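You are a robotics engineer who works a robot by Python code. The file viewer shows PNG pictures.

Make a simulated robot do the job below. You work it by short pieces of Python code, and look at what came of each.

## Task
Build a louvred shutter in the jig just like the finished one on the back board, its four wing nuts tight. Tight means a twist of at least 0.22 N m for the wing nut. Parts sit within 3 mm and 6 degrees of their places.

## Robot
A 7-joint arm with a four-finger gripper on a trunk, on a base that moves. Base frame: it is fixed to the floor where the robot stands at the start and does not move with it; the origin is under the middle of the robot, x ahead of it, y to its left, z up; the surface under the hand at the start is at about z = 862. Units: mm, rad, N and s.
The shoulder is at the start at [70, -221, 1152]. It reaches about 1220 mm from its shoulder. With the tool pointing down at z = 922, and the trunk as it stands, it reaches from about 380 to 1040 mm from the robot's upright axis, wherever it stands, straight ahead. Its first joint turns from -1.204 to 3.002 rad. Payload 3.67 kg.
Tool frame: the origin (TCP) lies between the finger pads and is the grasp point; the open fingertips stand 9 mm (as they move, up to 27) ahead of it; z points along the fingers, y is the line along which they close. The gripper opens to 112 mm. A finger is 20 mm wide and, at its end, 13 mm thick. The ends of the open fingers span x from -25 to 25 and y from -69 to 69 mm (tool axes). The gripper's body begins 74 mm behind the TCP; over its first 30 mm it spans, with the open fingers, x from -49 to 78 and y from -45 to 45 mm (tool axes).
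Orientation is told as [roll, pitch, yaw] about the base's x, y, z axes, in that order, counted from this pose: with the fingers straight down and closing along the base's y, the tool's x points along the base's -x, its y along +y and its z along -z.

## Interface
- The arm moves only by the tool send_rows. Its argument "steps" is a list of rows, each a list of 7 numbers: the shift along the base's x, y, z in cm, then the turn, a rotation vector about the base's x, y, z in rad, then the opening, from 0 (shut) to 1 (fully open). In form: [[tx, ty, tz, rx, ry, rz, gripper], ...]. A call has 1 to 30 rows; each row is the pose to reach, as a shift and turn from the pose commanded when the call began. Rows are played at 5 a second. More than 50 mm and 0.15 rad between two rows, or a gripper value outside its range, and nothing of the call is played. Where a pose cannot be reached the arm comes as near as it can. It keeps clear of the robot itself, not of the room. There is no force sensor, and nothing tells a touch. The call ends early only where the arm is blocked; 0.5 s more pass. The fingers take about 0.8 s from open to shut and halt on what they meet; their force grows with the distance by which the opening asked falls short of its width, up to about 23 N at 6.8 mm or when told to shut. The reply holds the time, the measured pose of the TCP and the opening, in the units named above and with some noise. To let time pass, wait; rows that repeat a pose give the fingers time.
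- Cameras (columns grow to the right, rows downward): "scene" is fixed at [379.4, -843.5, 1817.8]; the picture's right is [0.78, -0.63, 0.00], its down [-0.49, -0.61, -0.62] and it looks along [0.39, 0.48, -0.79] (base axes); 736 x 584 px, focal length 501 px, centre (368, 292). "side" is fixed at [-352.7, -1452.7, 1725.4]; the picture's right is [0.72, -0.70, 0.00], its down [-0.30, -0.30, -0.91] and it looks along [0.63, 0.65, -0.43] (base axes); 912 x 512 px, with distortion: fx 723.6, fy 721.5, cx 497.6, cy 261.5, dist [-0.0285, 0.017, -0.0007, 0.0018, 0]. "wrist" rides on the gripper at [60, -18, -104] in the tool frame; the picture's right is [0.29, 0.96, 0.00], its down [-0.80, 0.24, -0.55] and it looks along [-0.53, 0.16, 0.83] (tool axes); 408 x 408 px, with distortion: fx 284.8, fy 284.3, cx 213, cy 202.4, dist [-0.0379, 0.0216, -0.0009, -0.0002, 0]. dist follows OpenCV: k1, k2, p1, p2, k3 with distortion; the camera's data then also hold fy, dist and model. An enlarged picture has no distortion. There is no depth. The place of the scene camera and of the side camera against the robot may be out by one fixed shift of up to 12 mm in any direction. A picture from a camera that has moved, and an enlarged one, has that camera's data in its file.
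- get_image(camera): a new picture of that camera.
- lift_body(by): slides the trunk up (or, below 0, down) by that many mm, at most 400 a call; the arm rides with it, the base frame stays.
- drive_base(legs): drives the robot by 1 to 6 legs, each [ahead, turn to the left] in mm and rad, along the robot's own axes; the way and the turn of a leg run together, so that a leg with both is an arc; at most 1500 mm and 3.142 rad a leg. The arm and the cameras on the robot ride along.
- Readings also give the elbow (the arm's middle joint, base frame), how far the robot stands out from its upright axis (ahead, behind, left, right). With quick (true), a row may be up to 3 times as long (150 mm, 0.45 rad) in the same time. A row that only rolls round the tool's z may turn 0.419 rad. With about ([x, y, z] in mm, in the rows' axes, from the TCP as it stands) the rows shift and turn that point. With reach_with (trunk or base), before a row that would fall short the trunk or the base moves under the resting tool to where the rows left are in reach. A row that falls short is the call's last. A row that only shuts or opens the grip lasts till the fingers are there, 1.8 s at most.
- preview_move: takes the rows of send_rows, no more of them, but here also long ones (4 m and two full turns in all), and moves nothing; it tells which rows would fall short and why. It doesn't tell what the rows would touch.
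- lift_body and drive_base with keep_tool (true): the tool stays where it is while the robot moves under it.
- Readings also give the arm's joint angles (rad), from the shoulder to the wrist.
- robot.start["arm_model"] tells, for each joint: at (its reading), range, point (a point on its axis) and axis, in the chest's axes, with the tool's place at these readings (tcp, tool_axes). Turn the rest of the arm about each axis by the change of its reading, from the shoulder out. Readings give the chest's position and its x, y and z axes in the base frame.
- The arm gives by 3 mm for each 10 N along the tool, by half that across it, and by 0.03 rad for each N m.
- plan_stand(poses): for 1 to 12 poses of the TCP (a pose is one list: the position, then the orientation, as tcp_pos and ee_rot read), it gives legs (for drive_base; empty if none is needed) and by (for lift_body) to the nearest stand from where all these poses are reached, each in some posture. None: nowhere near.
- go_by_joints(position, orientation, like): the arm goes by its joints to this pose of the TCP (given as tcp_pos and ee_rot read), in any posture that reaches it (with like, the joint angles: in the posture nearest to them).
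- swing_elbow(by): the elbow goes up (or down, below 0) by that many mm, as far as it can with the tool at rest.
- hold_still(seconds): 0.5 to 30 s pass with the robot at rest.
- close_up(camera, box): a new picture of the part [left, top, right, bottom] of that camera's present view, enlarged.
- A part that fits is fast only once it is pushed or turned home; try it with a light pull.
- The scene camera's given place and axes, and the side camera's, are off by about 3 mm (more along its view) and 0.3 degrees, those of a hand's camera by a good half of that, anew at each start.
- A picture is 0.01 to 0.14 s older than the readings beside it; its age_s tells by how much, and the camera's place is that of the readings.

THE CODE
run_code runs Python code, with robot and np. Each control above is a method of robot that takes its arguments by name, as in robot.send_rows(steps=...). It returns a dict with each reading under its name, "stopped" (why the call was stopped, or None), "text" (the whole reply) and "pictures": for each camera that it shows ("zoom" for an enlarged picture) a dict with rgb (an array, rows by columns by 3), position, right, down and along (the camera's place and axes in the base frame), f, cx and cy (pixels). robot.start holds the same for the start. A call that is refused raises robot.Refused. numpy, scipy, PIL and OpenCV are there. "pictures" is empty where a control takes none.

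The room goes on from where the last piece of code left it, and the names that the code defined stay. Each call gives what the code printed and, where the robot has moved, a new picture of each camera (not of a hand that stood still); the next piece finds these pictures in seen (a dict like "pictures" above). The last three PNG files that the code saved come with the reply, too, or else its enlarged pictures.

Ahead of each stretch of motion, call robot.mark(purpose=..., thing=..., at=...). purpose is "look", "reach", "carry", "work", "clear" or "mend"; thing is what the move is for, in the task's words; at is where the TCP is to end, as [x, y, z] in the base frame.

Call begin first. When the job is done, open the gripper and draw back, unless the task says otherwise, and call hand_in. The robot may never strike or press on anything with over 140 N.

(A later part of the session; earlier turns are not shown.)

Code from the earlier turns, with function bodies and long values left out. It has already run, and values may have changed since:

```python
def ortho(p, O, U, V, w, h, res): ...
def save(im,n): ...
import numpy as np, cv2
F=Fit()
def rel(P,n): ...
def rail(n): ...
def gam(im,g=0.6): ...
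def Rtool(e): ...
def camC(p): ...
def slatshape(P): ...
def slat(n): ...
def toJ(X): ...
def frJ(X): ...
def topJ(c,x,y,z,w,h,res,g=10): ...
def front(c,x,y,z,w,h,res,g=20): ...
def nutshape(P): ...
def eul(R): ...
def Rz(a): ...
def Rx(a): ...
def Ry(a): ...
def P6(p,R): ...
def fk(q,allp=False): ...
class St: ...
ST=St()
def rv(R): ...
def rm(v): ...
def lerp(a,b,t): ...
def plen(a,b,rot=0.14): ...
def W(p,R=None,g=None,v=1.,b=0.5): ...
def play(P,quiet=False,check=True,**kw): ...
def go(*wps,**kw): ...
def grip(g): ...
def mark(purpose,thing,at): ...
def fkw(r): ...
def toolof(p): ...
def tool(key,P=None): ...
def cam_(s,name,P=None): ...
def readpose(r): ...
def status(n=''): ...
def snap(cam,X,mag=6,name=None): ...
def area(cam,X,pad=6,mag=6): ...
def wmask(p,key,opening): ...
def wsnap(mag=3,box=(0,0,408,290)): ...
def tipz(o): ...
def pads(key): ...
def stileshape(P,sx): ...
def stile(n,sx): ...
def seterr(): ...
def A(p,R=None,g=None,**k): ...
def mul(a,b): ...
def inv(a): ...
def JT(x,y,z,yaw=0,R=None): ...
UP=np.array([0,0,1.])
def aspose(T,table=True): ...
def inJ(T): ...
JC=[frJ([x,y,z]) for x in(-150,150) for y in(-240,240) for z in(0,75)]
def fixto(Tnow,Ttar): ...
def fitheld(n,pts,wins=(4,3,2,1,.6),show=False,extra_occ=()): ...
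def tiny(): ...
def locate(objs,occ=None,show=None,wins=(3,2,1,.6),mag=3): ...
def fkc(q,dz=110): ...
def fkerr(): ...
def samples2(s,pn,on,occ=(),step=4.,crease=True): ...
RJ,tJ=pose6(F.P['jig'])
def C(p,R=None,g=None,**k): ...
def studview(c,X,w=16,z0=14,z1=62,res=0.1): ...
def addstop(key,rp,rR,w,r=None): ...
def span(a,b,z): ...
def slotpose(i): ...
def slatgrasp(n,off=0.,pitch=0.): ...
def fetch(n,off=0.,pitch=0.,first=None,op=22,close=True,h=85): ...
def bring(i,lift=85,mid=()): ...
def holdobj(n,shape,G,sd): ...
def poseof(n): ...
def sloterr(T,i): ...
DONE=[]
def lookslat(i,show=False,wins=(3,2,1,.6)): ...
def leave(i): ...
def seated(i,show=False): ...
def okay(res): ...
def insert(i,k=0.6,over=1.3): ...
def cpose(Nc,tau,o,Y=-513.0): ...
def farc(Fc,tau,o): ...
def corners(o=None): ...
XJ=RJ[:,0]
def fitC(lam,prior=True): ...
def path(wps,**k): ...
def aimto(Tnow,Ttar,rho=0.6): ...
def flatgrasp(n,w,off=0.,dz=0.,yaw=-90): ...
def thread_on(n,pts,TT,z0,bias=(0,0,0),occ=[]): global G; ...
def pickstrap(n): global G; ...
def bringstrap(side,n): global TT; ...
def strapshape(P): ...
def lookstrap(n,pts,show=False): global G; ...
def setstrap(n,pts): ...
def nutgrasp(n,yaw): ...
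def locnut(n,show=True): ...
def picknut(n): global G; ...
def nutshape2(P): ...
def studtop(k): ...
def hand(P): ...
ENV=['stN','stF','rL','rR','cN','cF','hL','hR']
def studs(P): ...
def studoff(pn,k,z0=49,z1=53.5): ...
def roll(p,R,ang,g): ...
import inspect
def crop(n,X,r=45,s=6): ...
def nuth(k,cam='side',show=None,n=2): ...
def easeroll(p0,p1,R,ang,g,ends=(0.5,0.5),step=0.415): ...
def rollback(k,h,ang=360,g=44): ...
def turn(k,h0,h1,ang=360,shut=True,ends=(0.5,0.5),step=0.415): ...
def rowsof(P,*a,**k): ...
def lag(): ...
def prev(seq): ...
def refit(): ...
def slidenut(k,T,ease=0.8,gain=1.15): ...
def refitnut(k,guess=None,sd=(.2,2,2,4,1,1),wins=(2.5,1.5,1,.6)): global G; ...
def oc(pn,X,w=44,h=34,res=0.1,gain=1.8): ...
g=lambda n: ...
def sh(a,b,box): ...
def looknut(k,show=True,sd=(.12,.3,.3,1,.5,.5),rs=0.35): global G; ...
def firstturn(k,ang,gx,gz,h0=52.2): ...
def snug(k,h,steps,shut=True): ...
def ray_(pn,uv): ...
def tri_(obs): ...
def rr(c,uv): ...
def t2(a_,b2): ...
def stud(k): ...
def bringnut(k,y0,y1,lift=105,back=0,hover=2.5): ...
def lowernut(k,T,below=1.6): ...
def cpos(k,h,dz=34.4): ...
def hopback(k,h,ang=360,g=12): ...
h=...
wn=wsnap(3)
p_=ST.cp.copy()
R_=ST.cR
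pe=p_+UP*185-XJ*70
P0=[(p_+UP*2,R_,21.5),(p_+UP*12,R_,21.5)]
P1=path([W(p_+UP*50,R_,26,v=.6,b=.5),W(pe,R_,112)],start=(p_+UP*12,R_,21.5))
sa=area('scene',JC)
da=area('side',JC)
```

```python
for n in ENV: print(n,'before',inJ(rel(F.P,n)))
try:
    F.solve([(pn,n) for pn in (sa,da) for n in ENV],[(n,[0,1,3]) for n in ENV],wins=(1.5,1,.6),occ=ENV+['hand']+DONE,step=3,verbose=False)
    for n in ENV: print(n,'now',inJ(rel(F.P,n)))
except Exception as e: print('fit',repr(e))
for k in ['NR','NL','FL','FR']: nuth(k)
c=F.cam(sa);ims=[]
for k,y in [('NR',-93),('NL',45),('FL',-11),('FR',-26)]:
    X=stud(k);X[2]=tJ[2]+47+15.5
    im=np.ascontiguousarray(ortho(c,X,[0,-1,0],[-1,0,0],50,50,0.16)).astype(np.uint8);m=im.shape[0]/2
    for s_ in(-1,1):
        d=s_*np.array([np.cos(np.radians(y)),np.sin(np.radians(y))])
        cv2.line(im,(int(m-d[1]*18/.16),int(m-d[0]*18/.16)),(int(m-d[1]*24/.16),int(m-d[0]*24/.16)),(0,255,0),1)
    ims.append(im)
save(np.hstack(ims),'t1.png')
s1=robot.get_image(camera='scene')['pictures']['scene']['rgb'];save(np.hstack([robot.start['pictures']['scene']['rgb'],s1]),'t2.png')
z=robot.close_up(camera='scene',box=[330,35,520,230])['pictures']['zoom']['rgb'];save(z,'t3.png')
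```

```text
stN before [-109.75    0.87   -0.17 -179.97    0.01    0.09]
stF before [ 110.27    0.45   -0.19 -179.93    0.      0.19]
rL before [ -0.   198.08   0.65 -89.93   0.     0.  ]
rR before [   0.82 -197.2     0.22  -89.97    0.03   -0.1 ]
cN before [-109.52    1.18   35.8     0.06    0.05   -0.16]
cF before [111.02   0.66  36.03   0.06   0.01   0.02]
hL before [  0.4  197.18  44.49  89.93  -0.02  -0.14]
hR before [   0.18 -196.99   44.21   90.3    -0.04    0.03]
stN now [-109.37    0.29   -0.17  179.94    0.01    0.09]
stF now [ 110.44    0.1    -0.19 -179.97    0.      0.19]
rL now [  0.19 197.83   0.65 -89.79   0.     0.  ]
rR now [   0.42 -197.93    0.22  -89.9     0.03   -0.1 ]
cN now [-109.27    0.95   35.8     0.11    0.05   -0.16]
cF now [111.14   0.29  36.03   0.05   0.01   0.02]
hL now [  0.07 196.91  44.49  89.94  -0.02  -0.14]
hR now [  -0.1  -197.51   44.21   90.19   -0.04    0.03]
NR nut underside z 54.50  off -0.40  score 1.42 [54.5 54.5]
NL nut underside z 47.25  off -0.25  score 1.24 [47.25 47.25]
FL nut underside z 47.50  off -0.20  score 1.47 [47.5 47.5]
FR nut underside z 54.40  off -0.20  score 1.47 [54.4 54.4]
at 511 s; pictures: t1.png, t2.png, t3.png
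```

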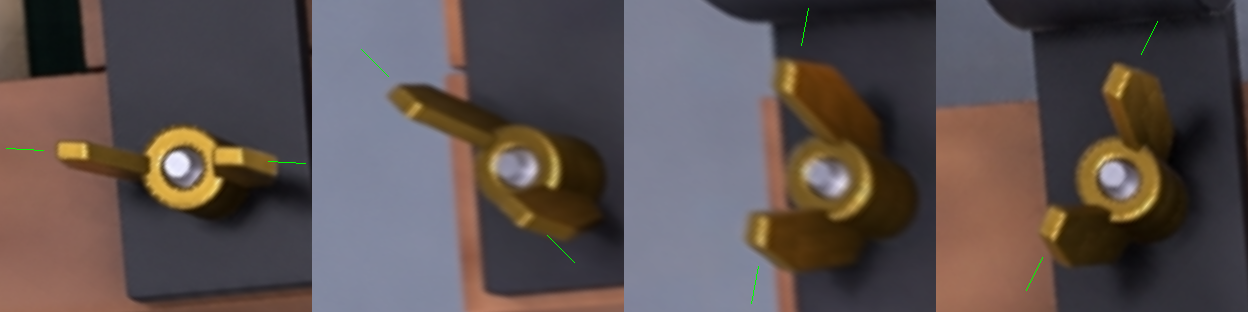

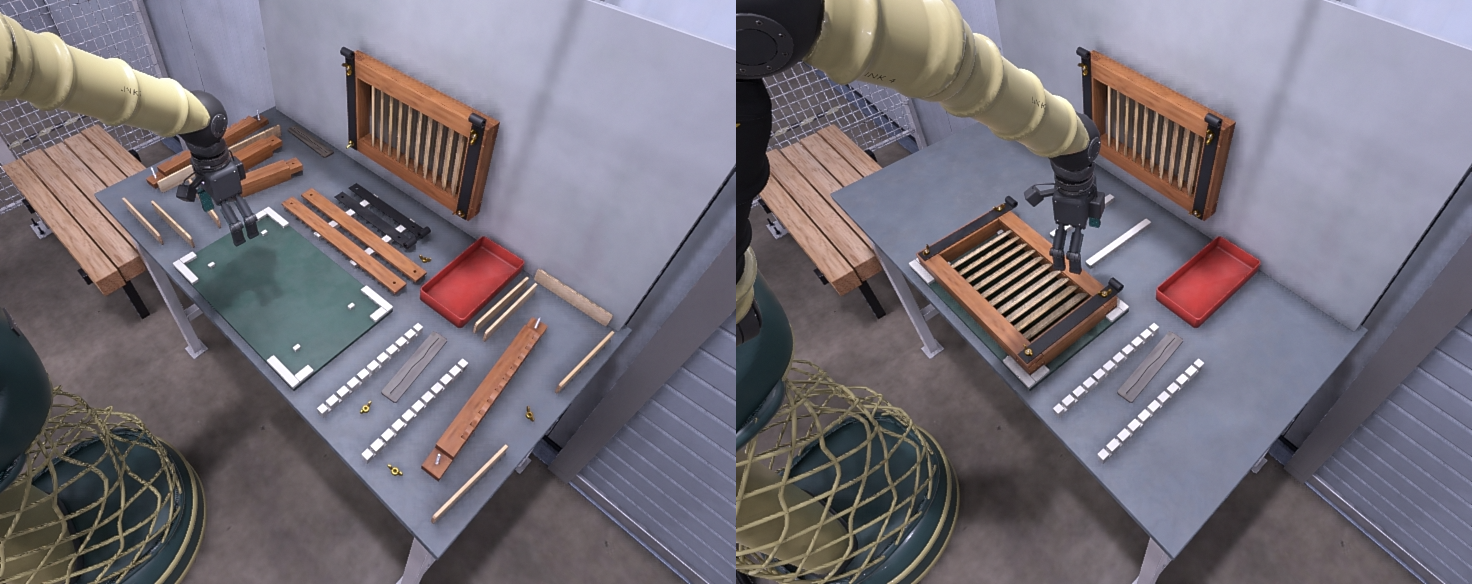

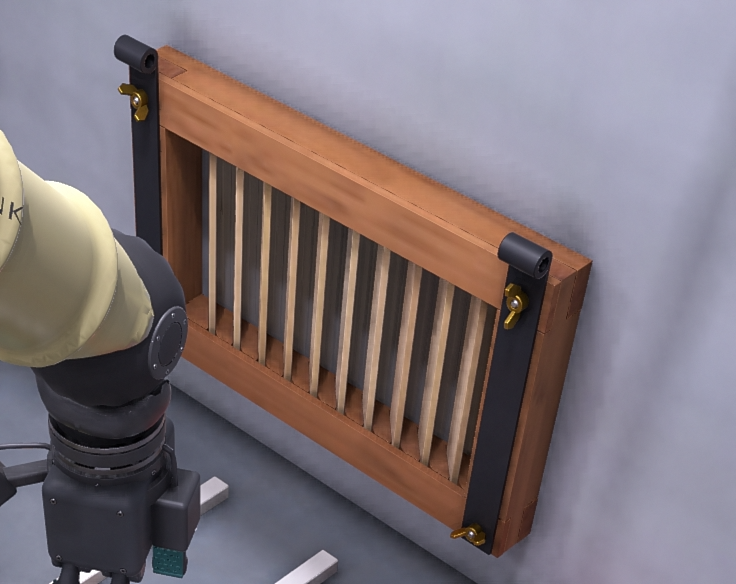

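```python
src=inspect.getsource(nuth).replace('np.arange(45,58,.05)','np.arange(45,52,.05)');exec(src)
ims=[]
for k in ['NR','NL','FL','FR']:
    nuth(k);X=stud(k);X[2]=tJ[2]+52;ims.append(oc(snap('side',X),X,w=36,h=30,res=0.11,gain=1.5))
save(np.hstack(ims),'t1.png')
```

```text
NR nut underside z 47.32  off -0.15  score 0.96 [47.3  47.35]
NL nut underside z 47.25  off -0.20  score 1.22 [47.25 47.25]
FL nut underside z 47.52  off -0.20  score 1.47 [47.5  47.55]
FR nut underside z 47.40  off -0.40  score 1.12 [47.4 47.4]
at 511 s; pictures: t1.png
```

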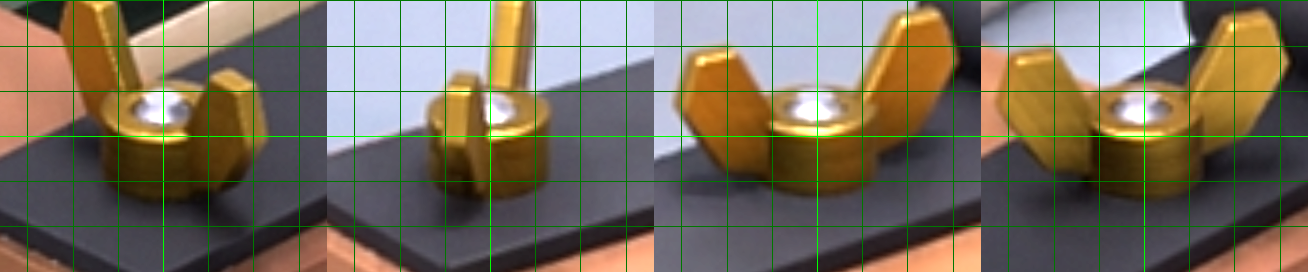

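Request:
hand_in()

```text
Handed in.
```

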